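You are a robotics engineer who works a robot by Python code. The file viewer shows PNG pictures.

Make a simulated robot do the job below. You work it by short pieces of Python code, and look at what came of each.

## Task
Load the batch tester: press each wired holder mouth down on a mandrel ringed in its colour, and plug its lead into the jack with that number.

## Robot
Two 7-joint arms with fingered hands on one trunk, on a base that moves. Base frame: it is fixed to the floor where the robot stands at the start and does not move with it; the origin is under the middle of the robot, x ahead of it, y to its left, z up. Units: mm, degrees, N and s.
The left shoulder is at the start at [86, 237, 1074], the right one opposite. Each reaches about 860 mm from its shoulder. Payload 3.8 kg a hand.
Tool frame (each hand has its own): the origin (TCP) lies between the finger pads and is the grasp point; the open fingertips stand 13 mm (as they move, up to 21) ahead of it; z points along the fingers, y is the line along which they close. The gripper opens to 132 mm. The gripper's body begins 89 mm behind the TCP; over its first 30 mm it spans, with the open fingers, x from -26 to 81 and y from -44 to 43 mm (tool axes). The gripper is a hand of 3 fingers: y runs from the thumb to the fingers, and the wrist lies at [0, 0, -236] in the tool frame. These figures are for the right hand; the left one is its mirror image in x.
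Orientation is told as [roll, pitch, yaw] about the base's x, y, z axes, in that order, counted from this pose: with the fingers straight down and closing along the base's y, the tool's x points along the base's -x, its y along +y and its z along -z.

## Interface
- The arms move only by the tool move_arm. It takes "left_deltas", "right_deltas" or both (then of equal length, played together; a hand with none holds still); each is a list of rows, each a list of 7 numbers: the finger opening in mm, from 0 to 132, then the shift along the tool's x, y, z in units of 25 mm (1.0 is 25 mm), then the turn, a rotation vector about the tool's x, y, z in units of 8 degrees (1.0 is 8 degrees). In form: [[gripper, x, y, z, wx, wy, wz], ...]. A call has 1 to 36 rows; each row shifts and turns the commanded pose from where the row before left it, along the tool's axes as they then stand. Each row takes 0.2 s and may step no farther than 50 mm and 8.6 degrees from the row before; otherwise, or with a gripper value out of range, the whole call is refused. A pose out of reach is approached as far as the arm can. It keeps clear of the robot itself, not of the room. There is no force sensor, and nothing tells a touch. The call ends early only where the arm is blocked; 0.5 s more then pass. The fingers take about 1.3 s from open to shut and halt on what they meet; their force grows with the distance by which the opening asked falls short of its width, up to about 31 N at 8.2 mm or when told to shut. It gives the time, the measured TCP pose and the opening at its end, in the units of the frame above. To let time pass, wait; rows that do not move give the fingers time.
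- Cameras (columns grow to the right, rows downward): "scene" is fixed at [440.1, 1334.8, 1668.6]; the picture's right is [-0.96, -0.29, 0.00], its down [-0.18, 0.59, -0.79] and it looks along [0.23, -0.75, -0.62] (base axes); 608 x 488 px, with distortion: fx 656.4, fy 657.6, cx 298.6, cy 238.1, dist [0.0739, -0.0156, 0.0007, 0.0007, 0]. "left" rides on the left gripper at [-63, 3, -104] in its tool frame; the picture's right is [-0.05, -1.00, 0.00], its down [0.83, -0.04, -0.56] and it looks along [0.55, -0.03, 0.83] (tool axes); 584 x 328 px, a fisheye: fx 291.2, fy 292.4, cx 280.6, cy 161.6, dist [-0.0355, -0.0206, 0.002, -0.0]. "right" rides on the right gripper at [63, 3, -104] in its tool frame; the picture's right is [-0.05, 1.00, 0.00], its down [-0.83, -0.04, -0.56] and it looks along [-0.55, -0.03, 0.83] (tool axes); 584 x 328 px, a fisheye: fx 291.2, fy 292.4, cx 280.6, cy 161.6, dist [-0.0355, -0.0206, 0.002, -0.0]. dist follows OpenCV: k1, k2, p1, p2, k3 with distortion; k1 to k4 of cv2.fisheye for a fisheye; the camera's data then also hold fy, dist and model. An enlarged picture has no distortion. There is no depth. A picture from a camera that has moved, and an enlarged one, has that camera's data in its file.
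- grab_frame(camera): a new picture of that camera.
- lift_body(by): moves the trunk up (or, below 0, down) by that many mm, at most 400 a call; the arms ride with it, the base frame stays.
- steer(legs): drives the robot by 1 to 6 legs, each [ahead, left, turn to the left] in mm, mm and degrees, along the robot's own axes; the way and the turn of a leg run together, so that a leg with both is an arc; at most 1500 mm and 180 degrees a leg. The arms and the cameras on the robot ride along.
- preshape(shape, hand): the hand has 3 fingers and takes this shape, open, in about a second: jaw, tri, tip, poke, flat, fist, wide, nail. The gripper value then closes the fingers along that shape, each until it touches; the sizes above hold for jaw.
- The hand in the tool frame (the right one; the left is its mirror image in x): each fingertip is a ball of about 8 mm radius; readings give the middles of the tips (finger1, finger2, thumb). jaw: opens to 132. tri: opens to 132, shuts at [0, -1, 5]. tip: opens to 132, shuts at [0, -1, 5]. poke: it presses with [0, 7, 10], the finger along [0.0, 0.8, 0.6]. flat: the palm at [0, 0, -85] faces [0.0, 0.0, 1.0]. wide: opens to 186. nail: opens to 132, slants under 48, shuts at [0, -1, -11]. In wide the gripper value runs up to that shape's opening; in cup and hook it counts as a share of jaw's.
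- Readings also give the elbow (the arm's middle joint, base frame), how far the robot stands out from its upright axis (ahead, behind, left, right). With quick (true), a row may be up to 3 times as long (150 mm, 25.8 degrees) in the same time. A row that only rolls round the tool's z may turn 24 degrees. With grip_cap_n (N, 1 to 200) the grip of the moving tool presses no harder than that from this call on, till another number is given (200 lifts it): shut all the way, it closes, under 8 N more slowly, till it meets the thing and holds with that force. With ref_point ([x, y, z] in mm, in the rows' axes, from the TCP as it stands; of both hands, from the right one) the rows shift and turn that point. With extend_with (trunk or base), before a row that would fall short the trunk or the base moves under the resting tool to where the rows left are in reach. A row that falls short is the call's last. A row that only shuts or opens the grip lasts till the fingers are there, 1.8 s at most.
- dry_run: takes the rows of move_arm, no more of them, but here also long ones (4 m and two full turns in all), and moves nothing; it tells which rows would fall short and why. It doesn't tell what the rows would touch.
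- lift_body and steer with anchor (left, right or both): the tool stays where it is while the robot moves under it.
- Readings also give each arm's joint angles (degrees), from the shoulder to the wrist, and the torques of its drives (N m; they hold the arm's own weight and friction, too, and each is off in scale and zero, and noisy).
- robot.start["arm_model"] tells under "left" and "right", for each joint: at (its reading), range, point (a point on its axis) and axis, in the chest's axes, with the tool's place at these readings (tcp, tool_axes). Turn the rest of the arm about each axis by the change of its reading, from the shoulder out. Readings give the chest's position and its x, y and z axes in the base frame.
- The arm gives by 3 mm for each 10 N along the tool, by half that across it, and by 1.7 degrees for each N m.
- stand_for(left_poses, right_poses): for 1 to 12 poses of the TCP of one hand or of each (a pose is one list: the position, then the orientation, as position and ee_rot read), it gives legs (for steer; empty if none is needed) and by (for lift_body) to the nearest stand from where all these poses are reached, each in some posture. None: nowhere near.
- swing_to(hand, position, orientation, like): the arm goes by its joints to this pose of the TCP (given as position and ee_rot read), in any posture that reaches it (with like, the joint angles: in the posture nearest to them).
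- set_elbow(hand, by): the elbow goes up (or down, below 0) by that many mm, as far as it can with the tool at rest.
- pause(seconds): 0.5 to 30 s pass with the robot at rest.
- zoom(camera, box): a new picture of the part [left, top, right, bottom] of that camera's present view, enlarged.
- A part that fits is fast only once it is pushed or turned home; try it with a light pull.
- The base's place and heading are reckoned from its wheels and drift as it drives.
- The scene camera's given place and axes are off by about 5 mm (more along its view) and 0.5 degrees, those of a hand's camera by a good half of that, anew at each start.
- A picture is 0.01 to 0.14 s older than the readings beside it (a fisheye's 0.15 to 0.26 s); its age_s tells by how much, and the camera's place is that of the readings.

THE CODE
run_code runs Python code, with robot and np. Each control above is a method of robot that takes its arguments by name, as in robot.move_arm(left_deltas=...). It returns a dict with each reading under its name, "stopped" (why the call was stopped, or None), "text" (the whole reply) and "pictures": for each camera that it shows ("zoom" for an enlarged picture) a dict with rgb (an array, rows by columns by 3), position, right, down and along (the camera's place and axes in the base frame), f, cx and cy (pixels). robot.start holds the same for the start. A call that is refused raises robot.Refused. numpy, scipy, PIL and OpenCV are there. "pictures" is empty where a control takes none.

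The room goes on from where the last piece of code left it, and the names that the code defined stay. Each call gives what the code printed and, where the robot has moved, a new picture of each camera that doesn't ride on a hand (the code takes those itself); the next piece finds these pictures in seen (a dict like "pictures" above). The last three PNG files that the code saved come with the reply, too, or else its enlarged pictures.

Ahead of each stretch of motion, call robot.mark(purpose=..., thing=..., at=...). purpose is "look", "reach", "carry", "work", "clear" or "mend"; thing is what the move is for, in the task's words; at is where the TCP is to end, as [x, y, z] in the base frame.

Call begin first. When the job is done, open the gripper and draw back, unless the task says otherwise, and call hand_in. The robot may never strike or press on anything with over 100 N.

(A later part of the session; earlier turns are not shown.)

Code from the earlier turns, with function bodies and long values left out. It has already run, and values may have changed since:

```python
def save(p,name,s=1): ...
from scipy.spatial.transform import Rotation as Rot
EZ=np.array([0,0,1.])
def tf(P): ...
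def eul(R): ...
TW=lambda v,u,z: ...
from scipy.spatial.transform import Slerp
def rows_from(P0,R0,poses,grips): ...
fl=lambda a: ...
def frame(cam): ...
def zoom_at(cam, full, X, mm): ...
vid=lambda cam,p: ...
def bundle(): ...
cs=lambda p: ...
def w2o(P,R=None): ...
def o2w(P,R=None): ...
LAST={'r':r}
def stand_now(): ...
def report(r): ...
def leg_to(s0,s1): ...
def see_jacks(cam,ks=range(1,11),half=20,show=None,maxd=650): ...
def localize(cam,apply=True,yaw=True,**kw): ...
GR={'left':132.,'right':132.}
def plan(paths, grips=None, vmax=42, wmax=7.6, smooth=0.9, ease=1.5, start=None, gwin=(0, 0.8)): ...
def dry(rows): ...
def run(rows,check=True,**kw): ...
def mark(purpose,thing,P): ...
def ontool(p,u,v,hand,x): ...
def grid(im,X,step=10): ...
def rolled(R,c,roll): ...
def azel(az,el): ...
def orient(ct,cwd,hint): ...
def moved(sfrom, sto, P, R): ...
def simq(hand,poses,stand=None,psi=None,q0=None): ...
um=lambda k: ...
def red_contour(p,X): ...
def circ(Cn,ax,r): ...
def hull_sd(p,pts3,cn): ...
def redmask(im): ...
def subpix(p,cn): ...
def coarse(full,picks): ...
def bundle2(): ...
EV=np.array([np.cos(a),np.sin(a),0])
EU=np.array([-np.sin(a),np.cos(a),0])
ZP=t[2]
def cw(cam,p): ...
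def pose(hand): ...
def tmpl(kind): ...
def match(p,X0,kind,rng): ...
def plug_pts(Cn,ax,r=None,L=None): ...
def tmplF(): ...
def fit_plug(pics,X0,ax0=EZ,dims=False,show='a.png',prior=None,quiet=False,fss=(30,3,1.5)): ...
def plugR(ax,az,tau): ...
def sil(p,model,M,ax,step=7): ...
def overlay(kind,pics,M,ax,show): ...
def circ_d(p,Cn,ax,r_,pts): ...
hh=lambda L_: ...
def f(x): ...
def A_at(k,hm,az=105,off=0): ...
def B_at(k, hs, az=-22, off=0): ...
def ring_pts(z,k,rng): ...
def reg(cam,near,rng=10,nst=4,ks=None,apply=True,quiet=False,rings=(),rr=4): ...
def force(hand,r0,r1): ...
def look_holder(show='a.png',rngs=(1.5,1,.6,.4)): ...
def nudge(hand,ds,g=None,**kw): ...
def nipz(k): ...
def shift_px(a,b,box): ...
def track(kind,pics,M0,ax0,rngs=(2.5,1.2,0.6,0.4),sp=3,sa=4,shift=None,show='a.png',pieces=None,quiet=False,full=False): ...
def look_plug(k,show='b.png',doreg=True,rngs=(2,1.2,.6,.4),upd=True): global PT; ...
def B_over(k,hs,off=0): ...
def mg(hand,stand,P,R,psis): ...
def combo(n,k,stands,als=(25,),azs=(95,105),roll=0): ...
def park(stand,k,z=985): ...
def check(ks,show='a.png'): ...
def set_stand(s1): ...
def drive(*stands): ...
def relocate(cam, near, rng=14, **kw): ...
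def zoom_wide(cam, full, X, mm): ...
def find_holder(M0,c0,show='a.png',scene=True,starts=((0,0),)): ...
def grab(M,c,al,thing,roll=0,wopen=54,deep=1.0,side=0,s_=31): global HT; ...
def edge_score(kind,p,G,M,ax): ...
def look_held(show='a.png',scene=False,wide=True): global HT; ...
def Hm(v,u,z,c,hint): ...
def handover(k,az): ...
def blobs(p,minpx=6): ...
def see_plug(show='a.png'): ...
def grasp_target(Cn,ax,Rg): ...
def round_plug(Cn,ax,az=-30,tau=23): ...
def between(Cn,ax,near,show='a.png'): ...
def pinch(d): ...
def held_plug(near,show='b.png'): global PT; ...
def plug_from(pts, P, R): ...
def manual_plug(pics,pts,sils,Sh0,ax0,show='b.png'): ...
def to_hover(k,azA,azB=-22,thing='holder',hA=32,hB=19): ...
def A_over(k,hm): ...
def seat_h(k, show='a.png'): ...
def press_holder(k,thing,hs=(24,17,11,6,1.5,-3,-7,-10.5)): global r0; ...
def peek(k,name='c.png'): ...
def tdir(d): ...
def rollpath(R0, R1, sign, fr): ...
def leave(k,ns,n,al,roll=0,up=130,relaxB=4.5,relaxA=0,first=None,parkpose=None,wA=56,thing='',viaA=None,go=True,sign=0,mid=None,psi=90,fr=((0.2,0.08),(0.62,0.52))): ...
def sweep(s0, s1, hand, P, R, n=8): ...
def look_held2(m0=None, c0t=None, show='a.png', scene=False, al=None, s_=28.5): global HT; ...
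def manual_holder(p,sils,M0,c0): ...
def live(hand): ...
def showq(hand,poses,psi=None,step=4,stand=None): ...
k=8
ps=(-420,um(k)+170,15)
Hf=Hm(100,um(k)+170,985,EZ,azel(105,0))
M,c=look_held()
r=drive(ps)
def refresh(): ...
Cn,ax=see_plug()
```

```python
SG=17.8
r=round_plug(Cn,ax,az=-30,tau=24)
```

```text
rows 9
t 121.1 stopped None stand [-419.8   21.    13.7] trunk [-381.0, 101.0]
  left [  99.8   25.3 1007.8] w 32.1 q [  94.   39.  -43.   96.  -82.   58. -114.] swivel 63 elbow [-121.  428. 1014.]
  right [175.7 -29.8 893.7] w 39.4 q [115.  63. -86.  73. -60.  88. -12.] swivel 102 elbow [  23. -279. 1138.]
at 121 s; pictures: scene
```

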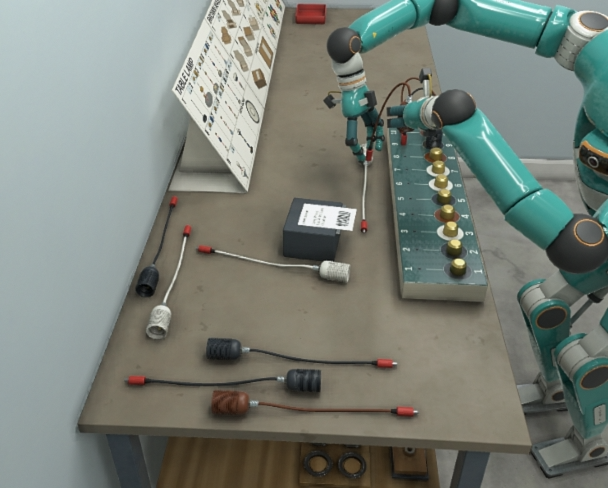

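```python
refresh(); Cn,ax,d=between(Cn,ax,um(k)+120)
```

```text
settle left [1.5 0.2 1.6]
  settle right [ 0.3 -0.8  0. ]
right marks F5 J8 N8 F8 J4 N4 F4 F9 rings [] shift(v,u,z) [-1.3  1.5  0.3] total rot [-0.31, -0.03, 0.38] rms 0.1
plug base [170.7 -32.  870. ] tilt v,u deg [-4.3  1.9] n [105, 75] good 158 view shifts [ 0.   0.  -0.5 -0.4]
  centre [169.8 -31.6 883.1] tool axis [-0.4, -0.01, -0.92] shift needed [-1.4  2.5  3.3]
at 121 s; pictures: a.png
```

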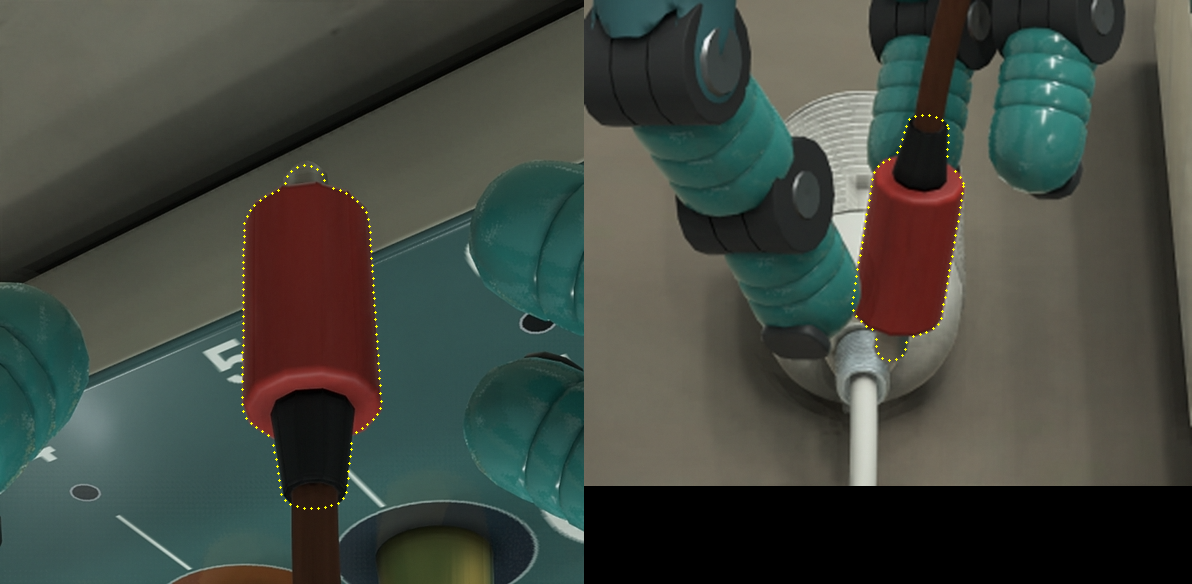

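```python
def pinch(d):
    rows={'right':[[29.]+fl(d/25)+[0,0,0],[19.,0,0,0,0,0,0],[13.,0,0,0,0,0,0],[8.5,0,0,0,0,0,0]]}
    r=run(rows,check=False,grip_cap_n=20); print(r['right_fingertips']); return r
r=pinch(d)
refresh(); held_plug(um(k)+120)
```

```text
rows 4
t 123.2 stopped None stand [-419.8   21.    13.7] trunk [-381.0, 101.0]
  left [  99.9   25.3 1007.8] w 31.6 q [  94.   39.  -43.   96.  -82.   58. -114.] swivel 63 elbow [-121.  428. 1014.]
  right [171.  -29.6 890.8] w 11.4 q [115.  63. -86.  74. -60.  87. -12.] swivel 102 elbow [  24. -282. 1137.]
[[12.2, 9.2, 4.2], [-12.5, 12.2, 4.0], [1.0, -9.0, 1.3]]
  settle left [1.5 0.2 1.6]
  settle right [-0.8  0.5 -0. ]
plug base [167.2 -31.1 870.2] tilt v,u deg [-0.6 -7.8] n [66, 65] good 95 view shifts [-0.   0.  -0.2 -0.7]
  in tool [ 4.1  3.3 21. ] [-0.267, 0.104, -0.958] [93, 63, 97] tips above shoulder [14.5 21.6 18.4]
at 123 s; pictures: scene, b.png
```

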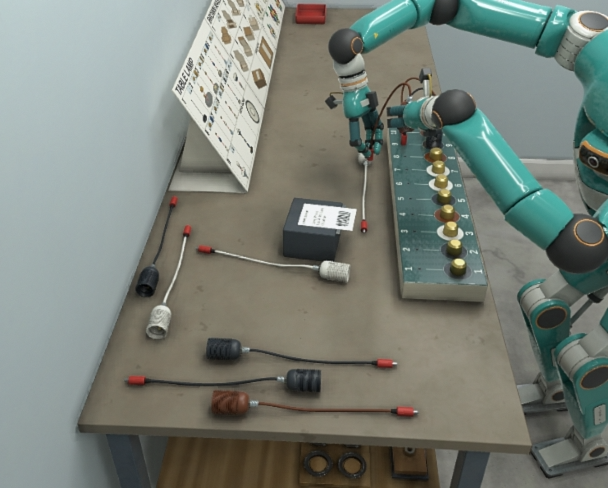

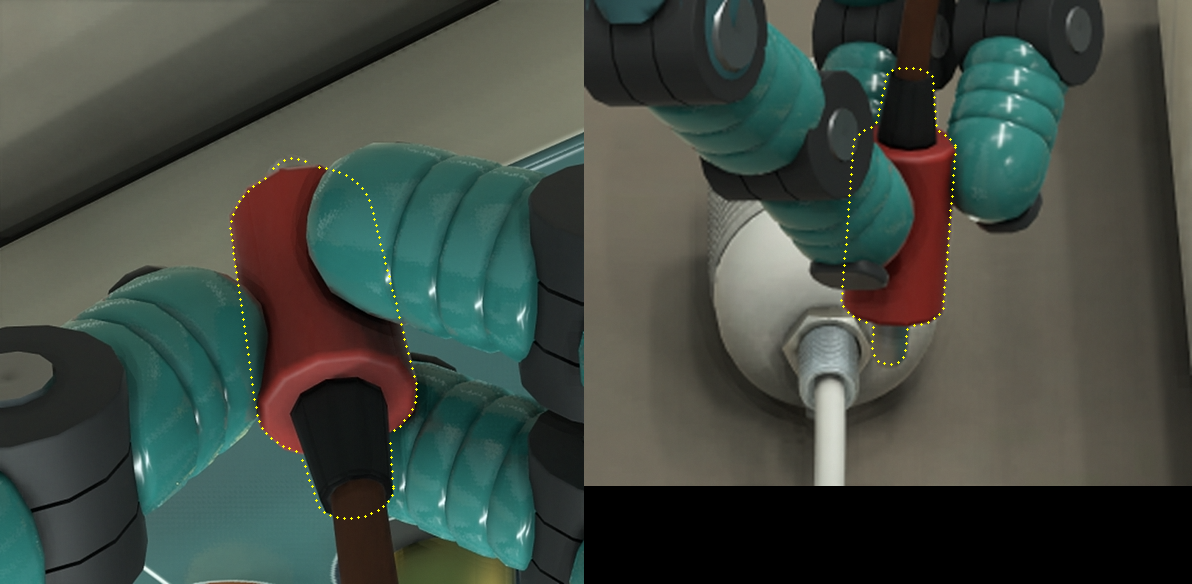

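```python
r=to_hover(8,105,-20,'brown holder and its plug to station 8')
```

```text
[  87.   21.  -62.  108. -126.   47.  -79.    1. -112.  336.  924.] [ 106.   82.  -81.  105.  -69.   89.  -12.    1.  -25. -384. 1125.]
rows 11
t 125.9 stopped None stand [-419.8   21.    13.7] trunk [-375.0, 107.0]
  left [  -0.9 -147.6  872.3] w 31.5 q [  88.   19.  -62.  105. -123.   46.  -82.] swivel 63 elbow [-110.  332.  924.]
  right [  77.8 -146.3  848.6] w 7.7 q [111.  83. -87. 104. -68.  86. -14.] swivel 105 elbow [ -31. -384. 1135.]
at 126 s; pictures: scene
```

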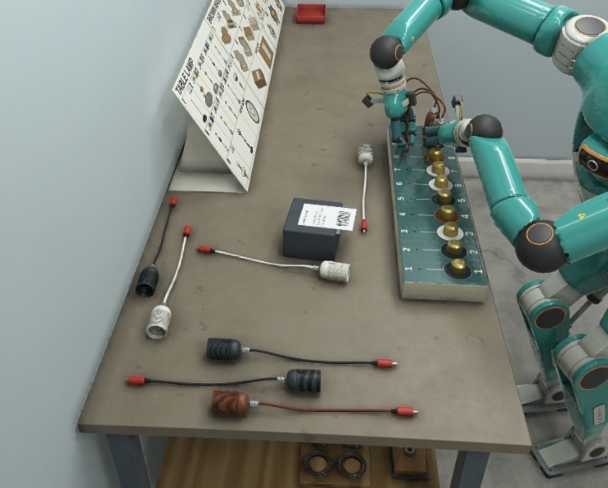

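```python
refresh(); reg('left',um(k-1),rng=5,rings=(k,k-1,k-2)); M,c=look_held(wide=False,scene=0.3); print(tf(M)-[0,um(k),ZP])
save(np.vstack([frame('left')['rgb'],frame('right')['rgb']]),'b.png')
```

```text
settle left [ 1.1  0.1 -0.4]
  settle right [ 0.8 -0.8 -0.6]
left marks F7 N10 F10 rings [(8, 24, 0.17), (7, 35, 0.13), (6, 11, 0.12)] shift(v,u,z) [-0.6  0.6  2.7] total rot [-0.07, -0.02, 0.67] rms 0.2
holder base [  -0.3 -155.   844.1] tilt v,u deg [-1.6  2.5] n [113, 58] good 123 view shifts [ 0.  -0.  -0.5  0.1]
  in tool [22.3 -2.4 22.1] [-0.838, -0.005, -0.546] [1.25, 1.61, 1.0, 1.04, 0.99, 1.19, 1.78]
[-0.3 -5.  34.2]
at 126 s; pictures: a.png, b.png
```

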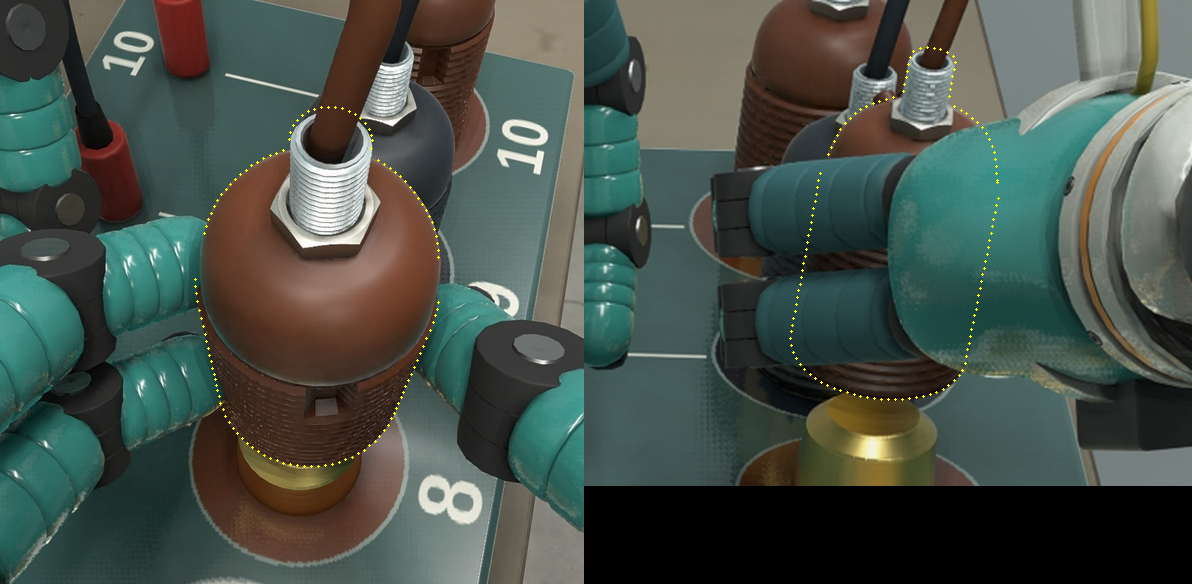

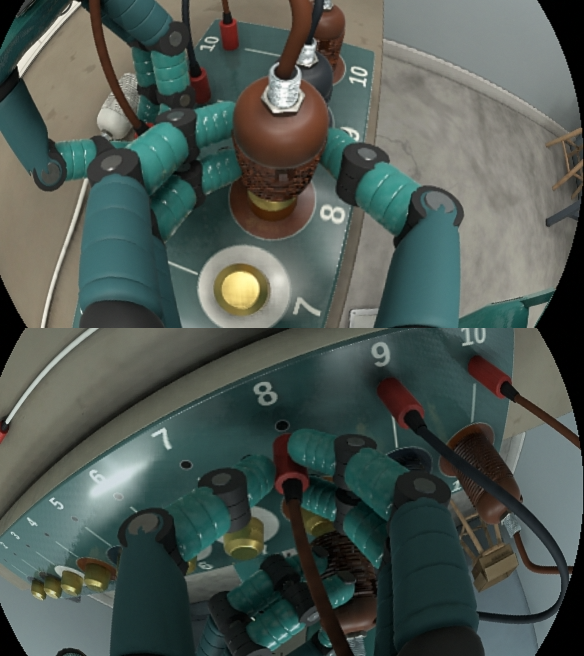

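```python
print(LAST['r']['right_fingertips']); Sh,ax=look_plug(k,upd=False)
```

```text
[[12.1, 9.6, 5.3], [-12.2, 12.3, 5.1], [-0.2, -12.6, 3.8]]
right marks J8 F9 J7 F10 rings [] shift(v,u,z) [-1.   1.1  0. ] total rot [-0.3, 0.06, 0.32] rms 0.04
plug base [  73.2 -150.6  825.2] tilt v,u deg [2.7 2.4] n [78, 49] good 102 view shifts [ 0.   0.  -0.2  0.1]
  in tool [ 3.4  3.6 23. ] [-0.234, 0.045, -0.971] TIP off v,u,h [-1.19, -1.0, 6.65]
at 126 s; pictures: b.png
```

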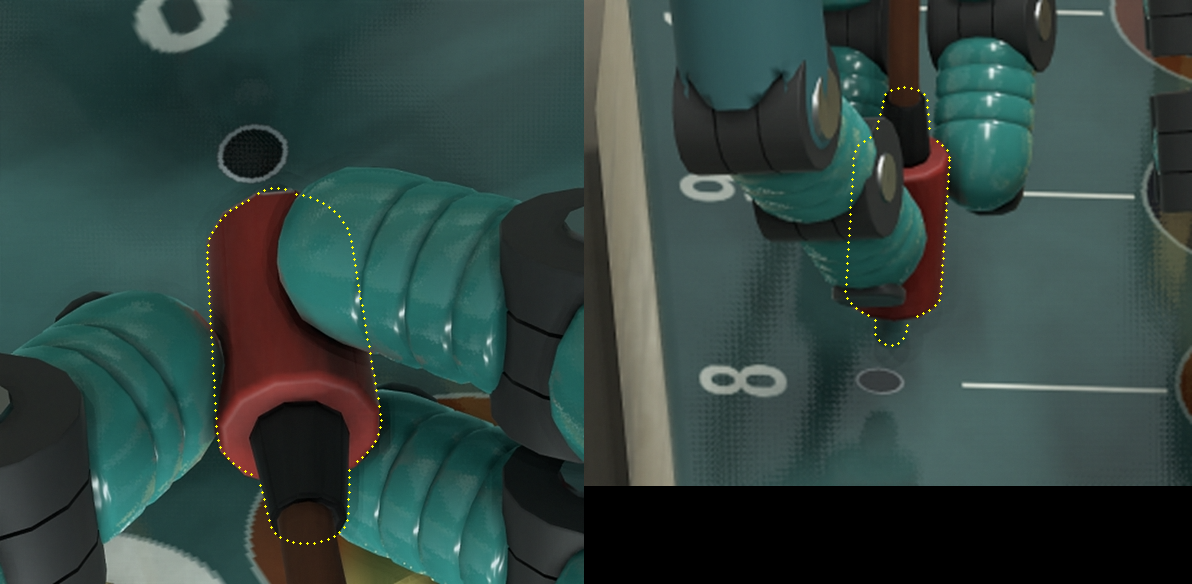

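```python
PT={'m':pose('right')[1].T@(Sh-pose('right')[0]),'c':pose('right')[1].T@ax}
r=press_holder(k,'brown holder on mandrel 8',hs=(29,23,17,11,6,1.5,-3,-7,-10.5))
```

```text
rows 9
t 127.9 stopped None stand [-419.8   21.    13.7] trunk [-375.0, 107.0]
  left [  -2.7 -141.9  839.5] w 31.9 q [  86.   19.  -64.  103. -123.   45.  -84.] swivel 63 elbow [-117.  333.  915.]
  right [  76.8 -144.8  848.9] w 7.1 q [111.  83. -87. 104. -68.  86. -14.] swivel 105 elbow [ -31. -384. 1135.]
  mouth by hand [-3.3  1.  -1.1] force [ -3.9  -1.7 -16.3] seat height by scene 1.75
at 129 s; pictures: scene, a.png
```

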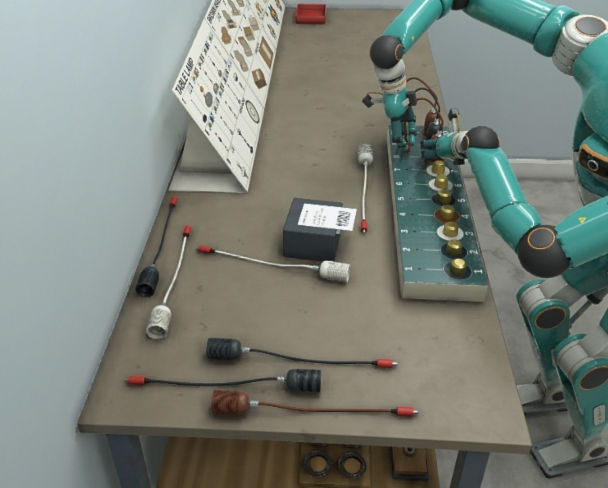

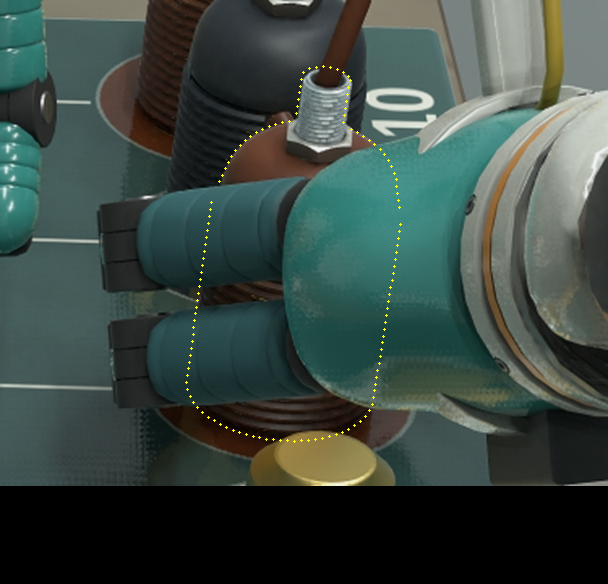

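```python
refresh(); reg('scene',um(k),rng=3,nst=3); fs_=cw('scene',frame('scene'))
Sh,ax=look_plug(k)
def B_down(k,hs,relax=0,g=None,off=0,thing='plug',purpose='work'):
    P,R=pose('right'); g=GR['right'] if g is None else g; rows={'right':rows_from(P,R,[B_over(k,h_,off) for h_ in hs],[g]*len(hs))}
    if np.any(relax):
        Pl,Rl=pose('left'); rv=EZ*relax if np.isscalar(relax) else relax; rows['left']=[[0.]+fl(Rl.T@rv/len(hs)/25)+[0,0,0]]*len(hs)
    mark(purpose,thing,B_over(k,hs[-1])[0]); return run(rows,check=False)
```

```text
settle left [ 2.3 -0.1  1.1]
  settle right [ 0.4 -0.5  1.4]
scene marks N8 J7 N7 F7 F10 rings [] shift(v,u,z) [ 0.3 -0.5  0.1] total rot [0.04, -0.03, 0.0] rms 0.04
right marks J8 F9 J7 F10 rings [] shift(v,u,z) [ 0.1 -0.5 -1.8] total rot [-0.21, -0.1, 0.34] rms 0.04
plug base [  70.  -148.5  824.8] tilt v,u deg [12.6 -2.5] n [66, 52] good 93 view shifts [ 0.   0.  -0.1 -0. ]
  in tool [ 0.3  2.7 24.7] [-0.041, 0.068, -0.997] TIP off v,u,h [-5.9, 1.88, 6.4]
at 130 s; pictures: b.png
```

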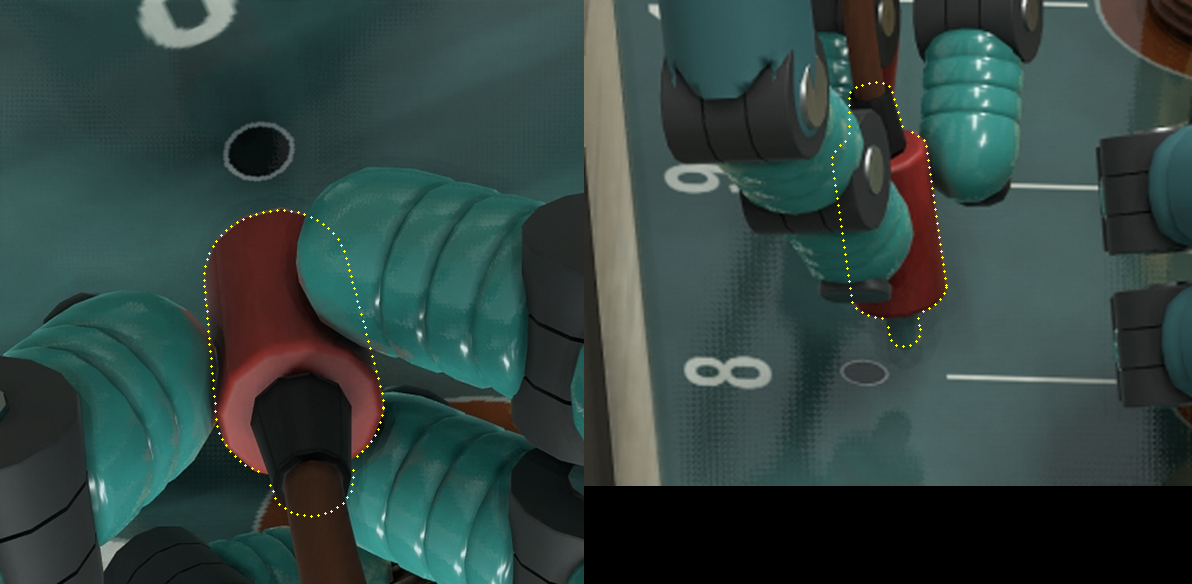

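```python
P,R=pose('right'); Pt,Rt=B_over(k,13.5); sl=Slerp([0,1],Rot.from_matrix([R,Rt]))
ps_=[(P,R)]+[(P+(Pt-P)*f_,sl(f_).as_matrix()) for f_ in (0.3,0.7,1)]
Pl,Rl=pose('left'); rows={'right':rows_from(P,R,ps_,[5.3]*4),'left':[[0.]+fl(Rl.T@(EZ*7.5+EV*1.5)/4/25)+[0,0,0]]*4}
print(np.round(rows['right'],2)); mark('carry','plug of the brown holder to jack 8',Pt); r=run(rows); print(r['right_fingertips'])
```

```text
[[ 5.3  0.   0.   0.   0.   0.   0. ]
 [ 5.3 -0.   0.   0.   0.1  0.5  0. ]
 [ 5.3 -0.   0.   0.   0.1  0.6  0. ]
 [ 5.3 -0.   0.   0.   0.1  0.5  0. ]]
rows 4
t 131.0 stopped None stand [-419.8   21.    13.7] trunk [-375.0, 107.0]
  left [  -2.6 -141.9  840. ] w 31.9 q [  87.   19.  -64.  103. -123.   45.  -84.] swivel 63 elbow [-116.  332.  918.]
  right [  75.4 -145.7  846. ] w 5.2 q [112.  87. -88. 116. -80.  81.  -3.] swivel 105 elbow [ -46. -396. 1151.]
[[12.3, 9.8, 5.0], [-11.9, 11.2, 4.6], [-0.8, -10.5, 3.7]]
at 131 s; pictures: scene
```

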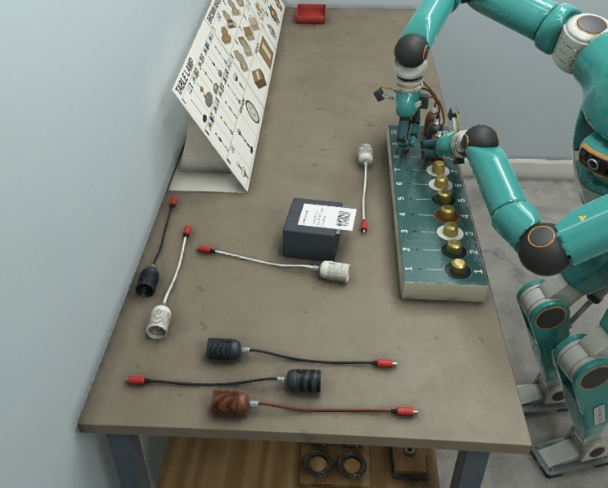

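```python
refresh(); Sh,ax=look_plug(k,rngs=(3,2,1.2,.6,.4)); save(np.vstack([frame('left')['rgb'],frame('right')['rgb']]),'a.png')
```

```text
settle left [3.4 0.5 1.5]
  settle right [0.8 1.  0. ]
right marks F9 J7 N10 F10 J5 N5 F5 rings [] shift(v,u,z) [ 1.9 -1.2  1. ] total rot [-0.48, 0.53, 0.24] rms 0.14
plug base [  73.5 -149.5  823.1] tilt v,u deg [ 2.1 -1.7] n [64, 50] good 95 view shifts [-0.  -0.   0.2 -0.2]
  in tool [-0.8  2.7 25.1] [-0.01, 0.086, -0.996] TIP off v,u,h [-0.82, 0.8, 4.51]
at 131 s; pictures: b.png, a.png
```

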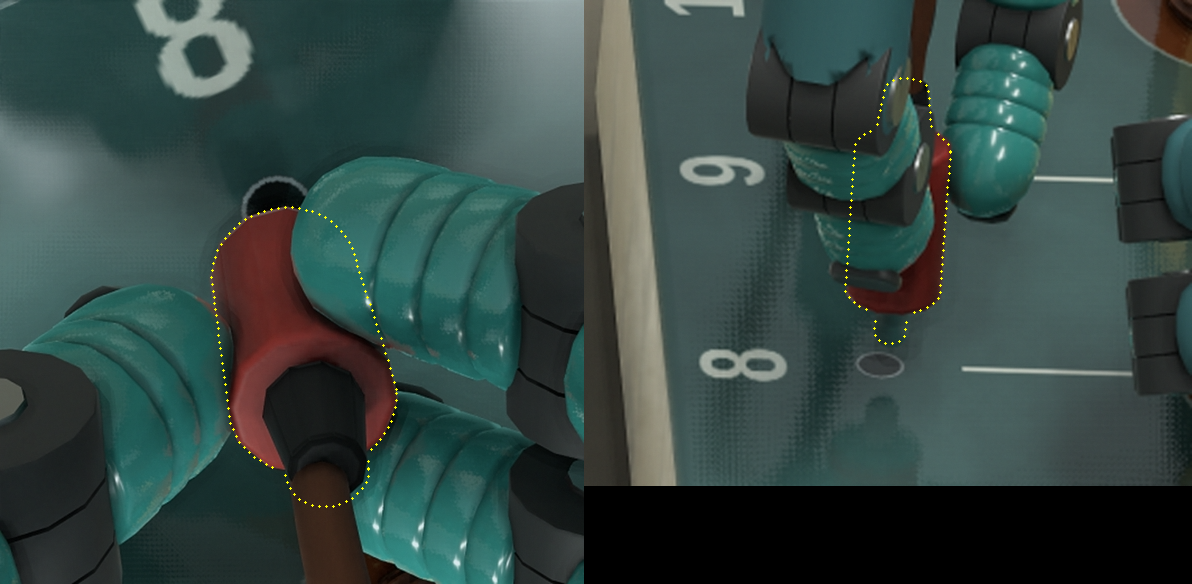

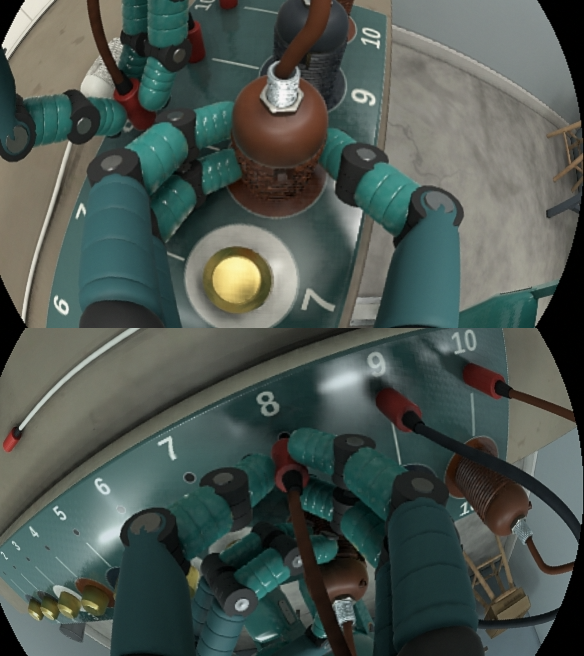

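```python
r0=LAST['r']; r=B_down(k,(11,8.5,6,4),thing='plug into jack 8',off=EV*0.2); print(force('right',r0,r)[0])
```

```text
rows 4
t 132.3 stopped None stand [-419.8   21.    13.7] trunk [-375.0, 107.0]
  left [  -2.6 -141.9  840. ] w 31.9 q [  87.   19.  -64.  103. -123.   45.  -84.] swivel 63 elbow [-116.  332.  918.]
  right [  75.6 -145.7  840.3] w 5.7 q [112.  86. -89. 118. -84.  80.  -0.] swivel 105 elbow [ -44. -395. 1146.]
[-1.2  0.6 -2.6]
at 132 s; pictures: scene
```

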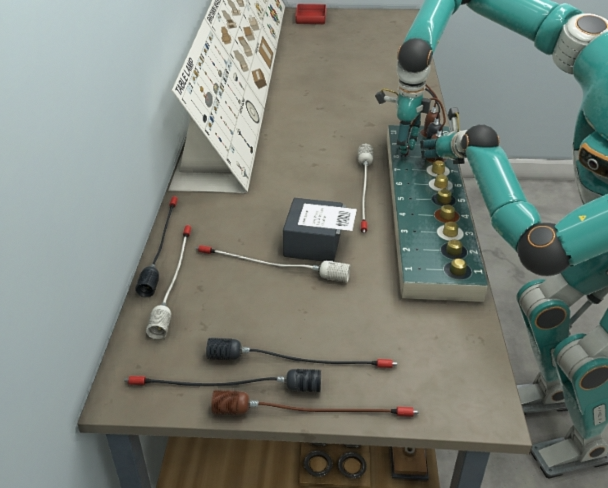

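```python
refresh(); Sh,ax=look_plug(k); peek(k)
```

```text
settle left [3.4 0.6 1.5]
  settle right [ 0.3 -0.1 -0.7]
right marks J7 F7 N10 F10 J5 N5 F5 rings [] shift(v,u,z) [-0.8  0.5  1.4] total rot [-0.16, -0.16, 0.32] rms 0.09
plug base [  74.3 -149.8  816.6] tilt v,u deg [1.1 1.8] n [64, 46] good 92 view shifts [ 0.   0.  -0.1  0. ]
  in tool [-0.4  3.2 24. ] [0.006, 0.044, -0.999] TIP off v,u,h [0.15, -0.03, -2.03]
at 132 s; pictures: b.png, c.png
```

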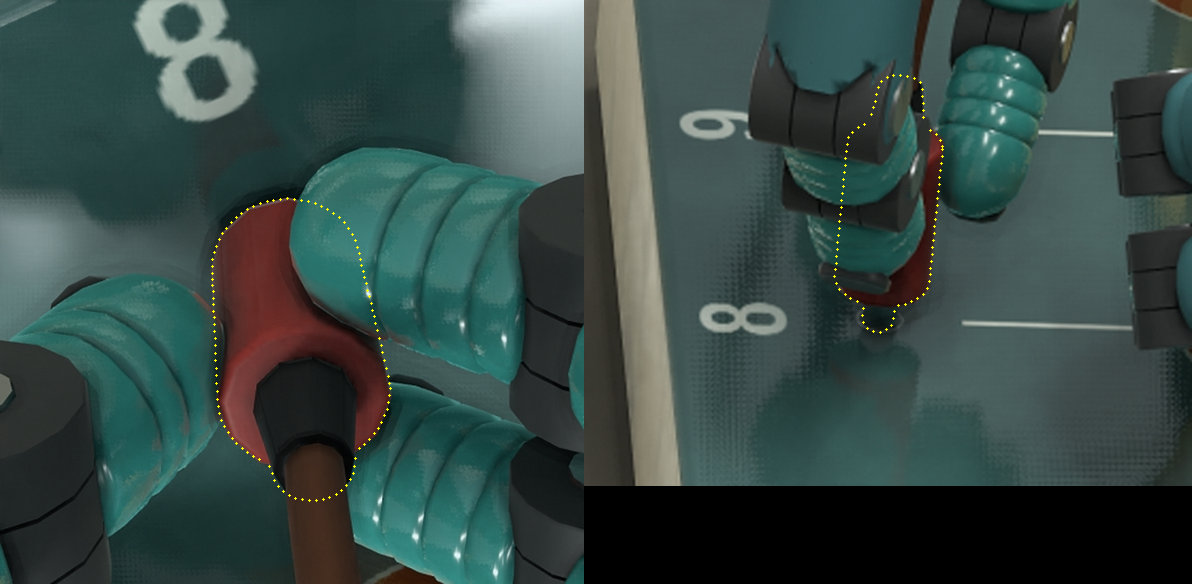

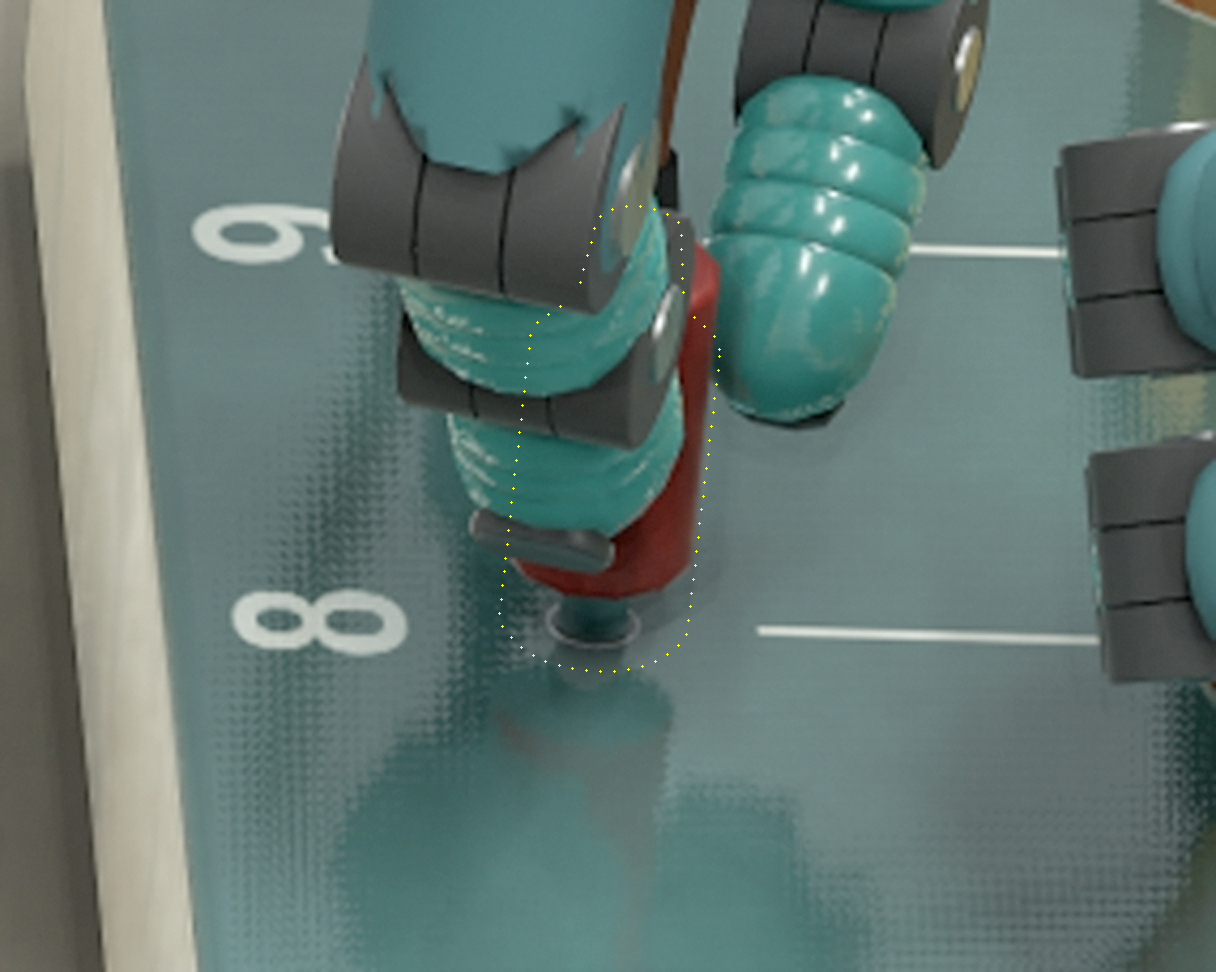

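```python
mark('work','plug into jack 8',pose('right')[0]-EZ*7)
r=nudge('right',[-EZ*3]*4); print(force('right',r0,r)[0])
```

```text
rows 4
t 133.6 stopped None stand [-419.8   21.    13.7] trunk [-375.0, 107.0]
  left [  -2.6 -141.9  840. ] w 31.7 q [  87.   19.  -64.  103. -123.   45.  -84.] swivel 63 elbow [-116.  332.  918.]
  right [  77.4 -145.6  831.5] w 5.6 q [111.  86. -89. 118. -85.  79.   0.] swivel 106 elbow [ -38. -393. 1140.]
[-0.6 -0.2 -4. ]
at 134 s; pictures: scene
```

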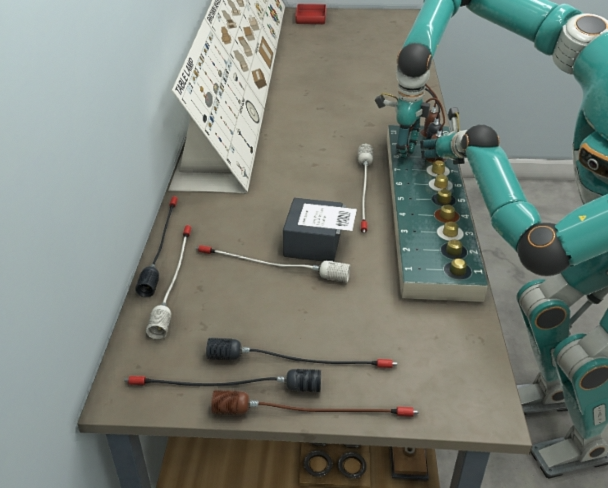

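```python
refresh(); Sh,ax=look_plug(k,rngs=(3,2,1.2,.6,.4)); peek(k)
```

```text
settle left [3.4 0.6 1.5]
  settle right [-0.2 -0.8 -0.9]
right marks F7 N10 F10 J5 N5 F5 J4 N4 F4 rings [] shift(v,u,z) [-1.2  1.3 -0.2] total rot [-0.21, -0.22, 0.25] rms 0.13
plug base [  74.4 -150.6  813.2] tilt v,u deg [1.6 3.8] n [42, 28] good 53 view shifts [ 0.  0. -0. -0.]
  in tool [ 0.3  4.3 17.5] [0.005, 0.006, -1.0] TIP off v,u,h [0.21, -1.15, -5.35]
at 134 s; pictures: b.png, c.png
```

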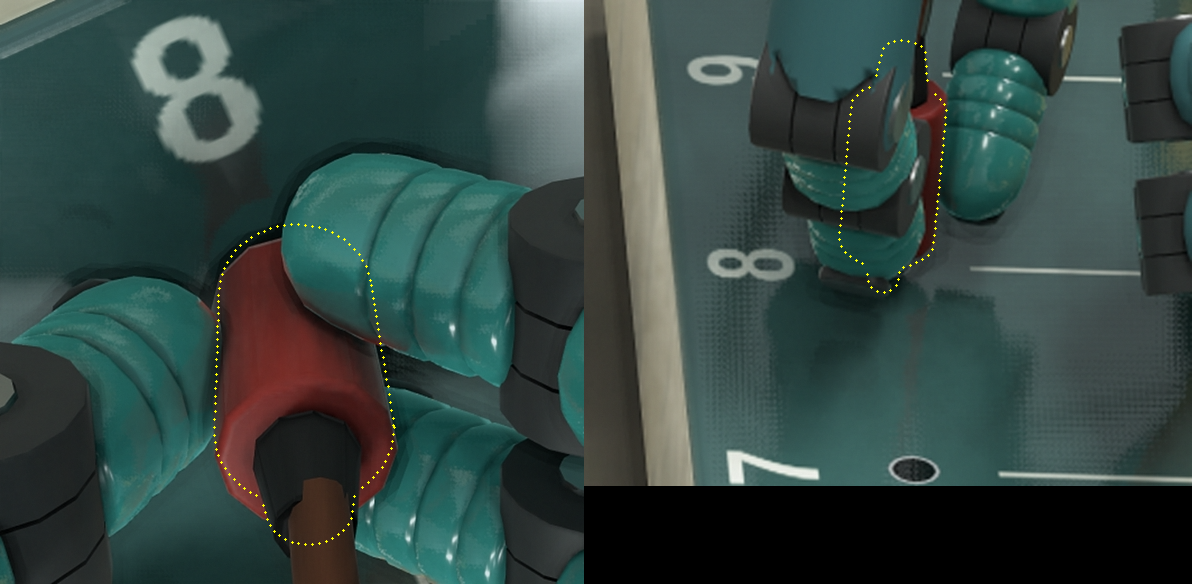

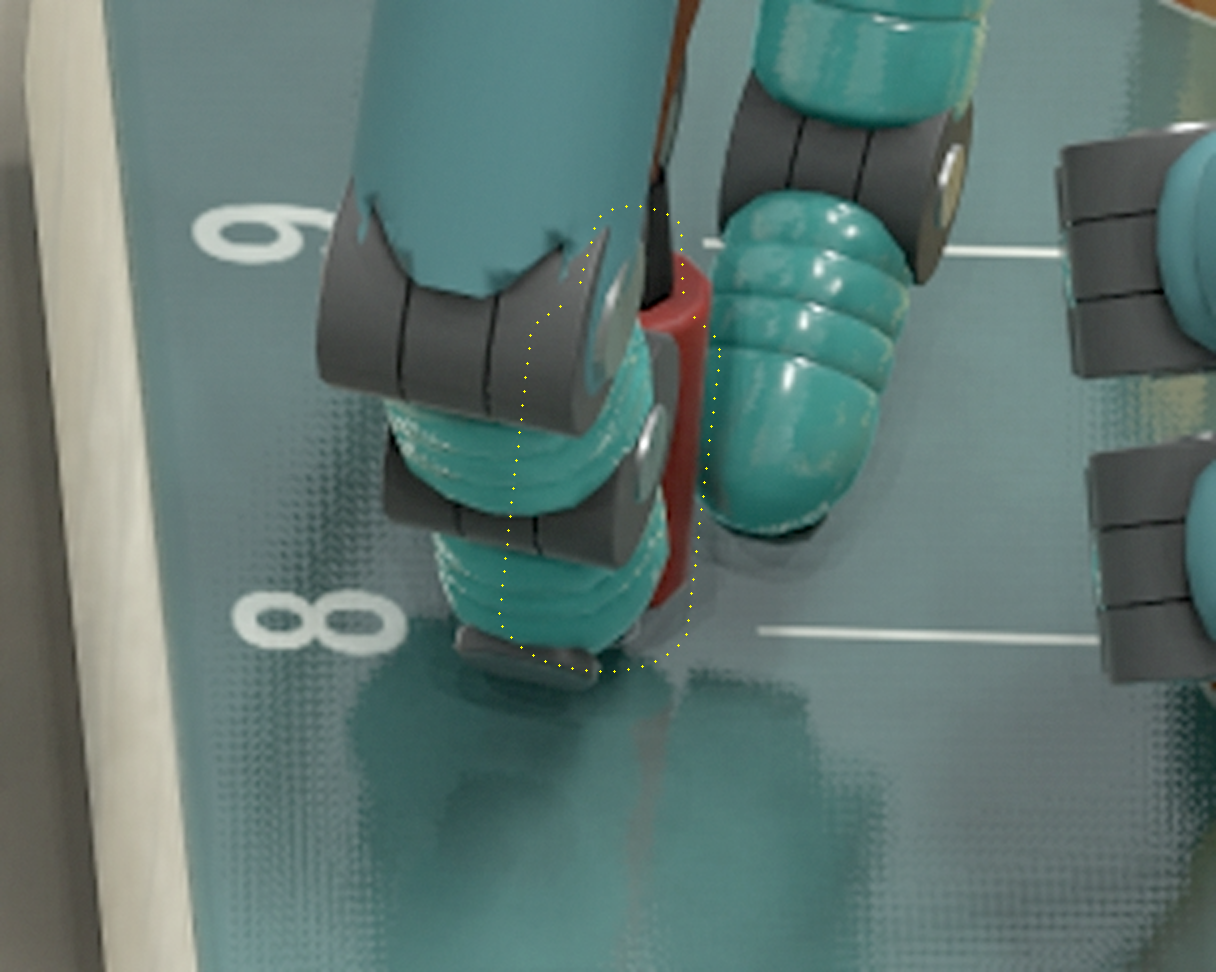

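```python
P,R=pose('right'); mark('work','plug into jack 8',P-EZ*5)
r=run({'right':[[2.0,0,0,0,0,0,0]]+[[2.0]+fl(R.T@(-EZ*2.8-EV*0.2)/25)+[0,0,0]]*3},check=False); print(force('right',r0,r)[0],r['right_fingertips'])
```

```text
rows 4
t 134.9 stopped None stand [-419.8   21.    13.7] trunk [-375.0, 107.0]
  left [  -2.7 -141.7  840. ] w 31.6 q [  87.   19.  -64.  103. -123.   45.  -84.] swivel 63 elbow [-116.  332.  918.]
  right [  76.  -143.9  824. ] w 5.4 q [110.  85. -89. 118. -86.  79.   0.] swivel 106 elbow [ -35. -387. 1135.]
[-0.4 -0.3 -7.5] [[12.4, 9.4, 3.7], [-12.3, 10.6, 4.9], [-0.4, -8.0, 2.3]]
at 135 s; pictures: scene
```

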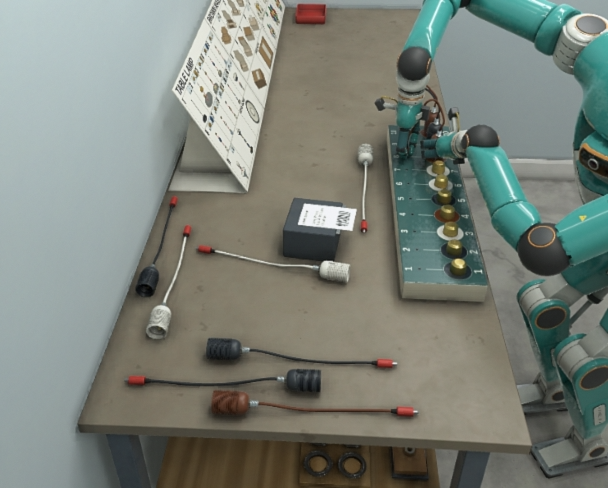

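```python
refresh(); PT['m']=np.array([0.,4.5,15.5]); Sh,ax=look_plug(k,rngs=(2,1.2,.6,.4),upd=False); peek(k)
```

```text
settle left [3.4 0.5 1.5]
  settle right [ 0.3  1.3 -1.5]
right marks F8 F7 N10 F10 J5 N5 F5 rings [] shift(v,u,z) [ 0.1 -1.3  3.3] total rot [-0.34, -0.21, 0.38] rms 0.13
plug base [  74.  -150.4  812.1] tilt v,u deg [1.2 1.7] n [42, 33] good 35 view shifts [ 0.   0.  -0.1  0.1]
  in tool [-0.3  5.4 14.3] [0.014, 0.051, -0.999] TIP off v,u,h [-0.19, -0.65, -6.55]
at 135 s; pictures: b.png, c.png
```

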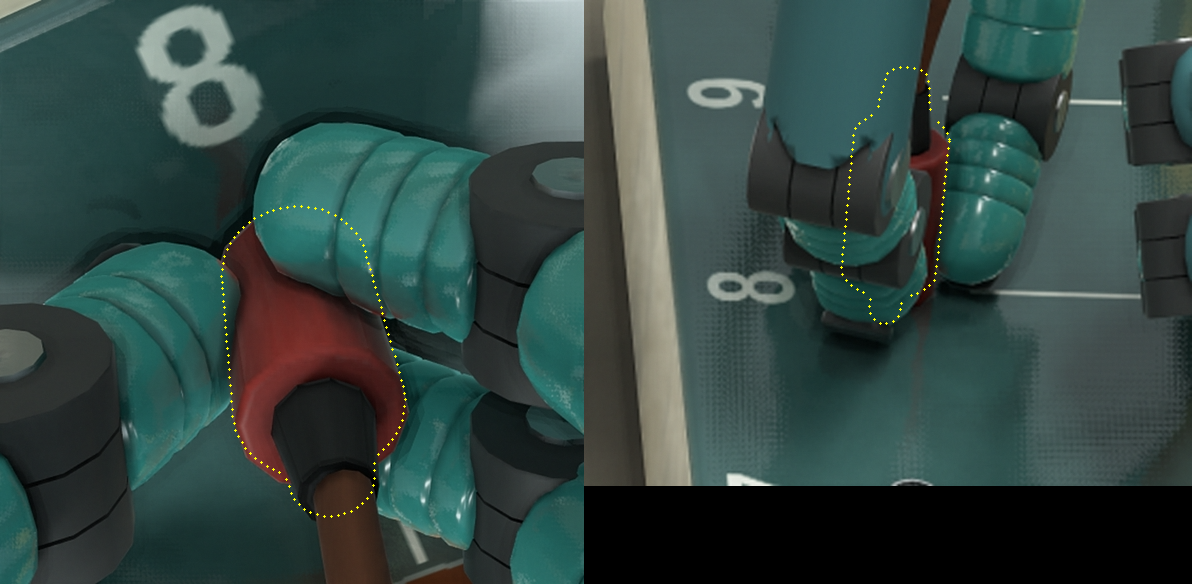

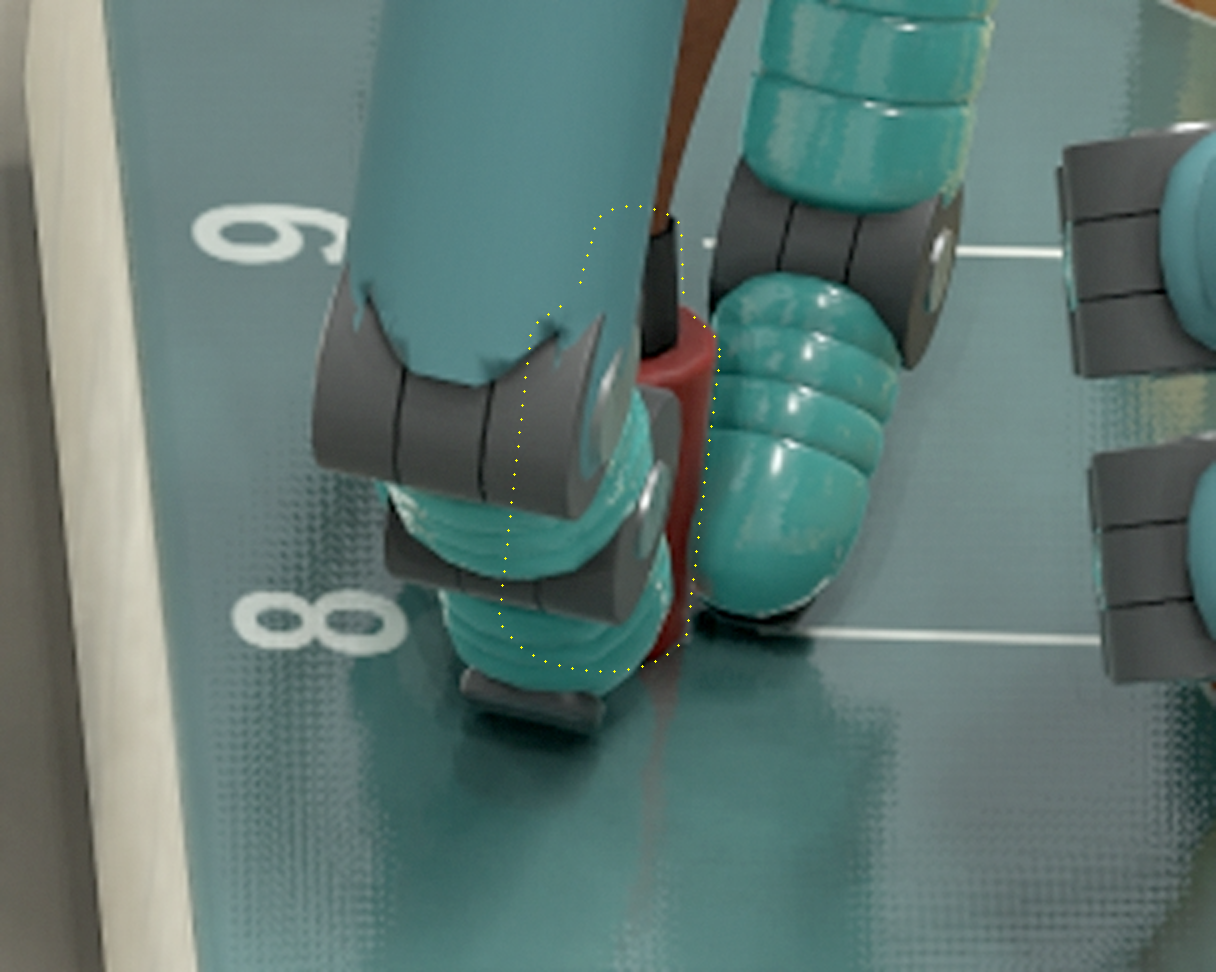

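```python
za=cw('scene',zoom_at('scene',fs_,TW(74,um(k),ZP+12),30))
r=nudge('right',[-EZ*2.5]); print(force('right',r0,r)[0])
zb=cw('scene',zoom_at('scene',fs_,TW(74,um(k),ZP+12),30)); save(np.hstack([za['rgb'][60:400,200:450],zb['rgb'][60:400,200:450]]),'a.png',2.4)
```

```text
rows 1
t 135.2 stopped None stand [-419.8   21.    13.7] trunk [-375.0, 107.0]
  left [  -2.7 -141.7  840. ] w 31.6 q [  87.   19.  -65.  102. -123.   45.  -84.] swivel 64 elbow [-116.  332.  918.]
  right [  76.2 -145.3  827. ] w 5.7 q [110.  85. -89. 118. -86.  79.   0.] swivel 106 elbow [ -36. -391. 1137.]
[  0.9   0.5 -12.3]
at 135 s; pictures: scene, a.png
```

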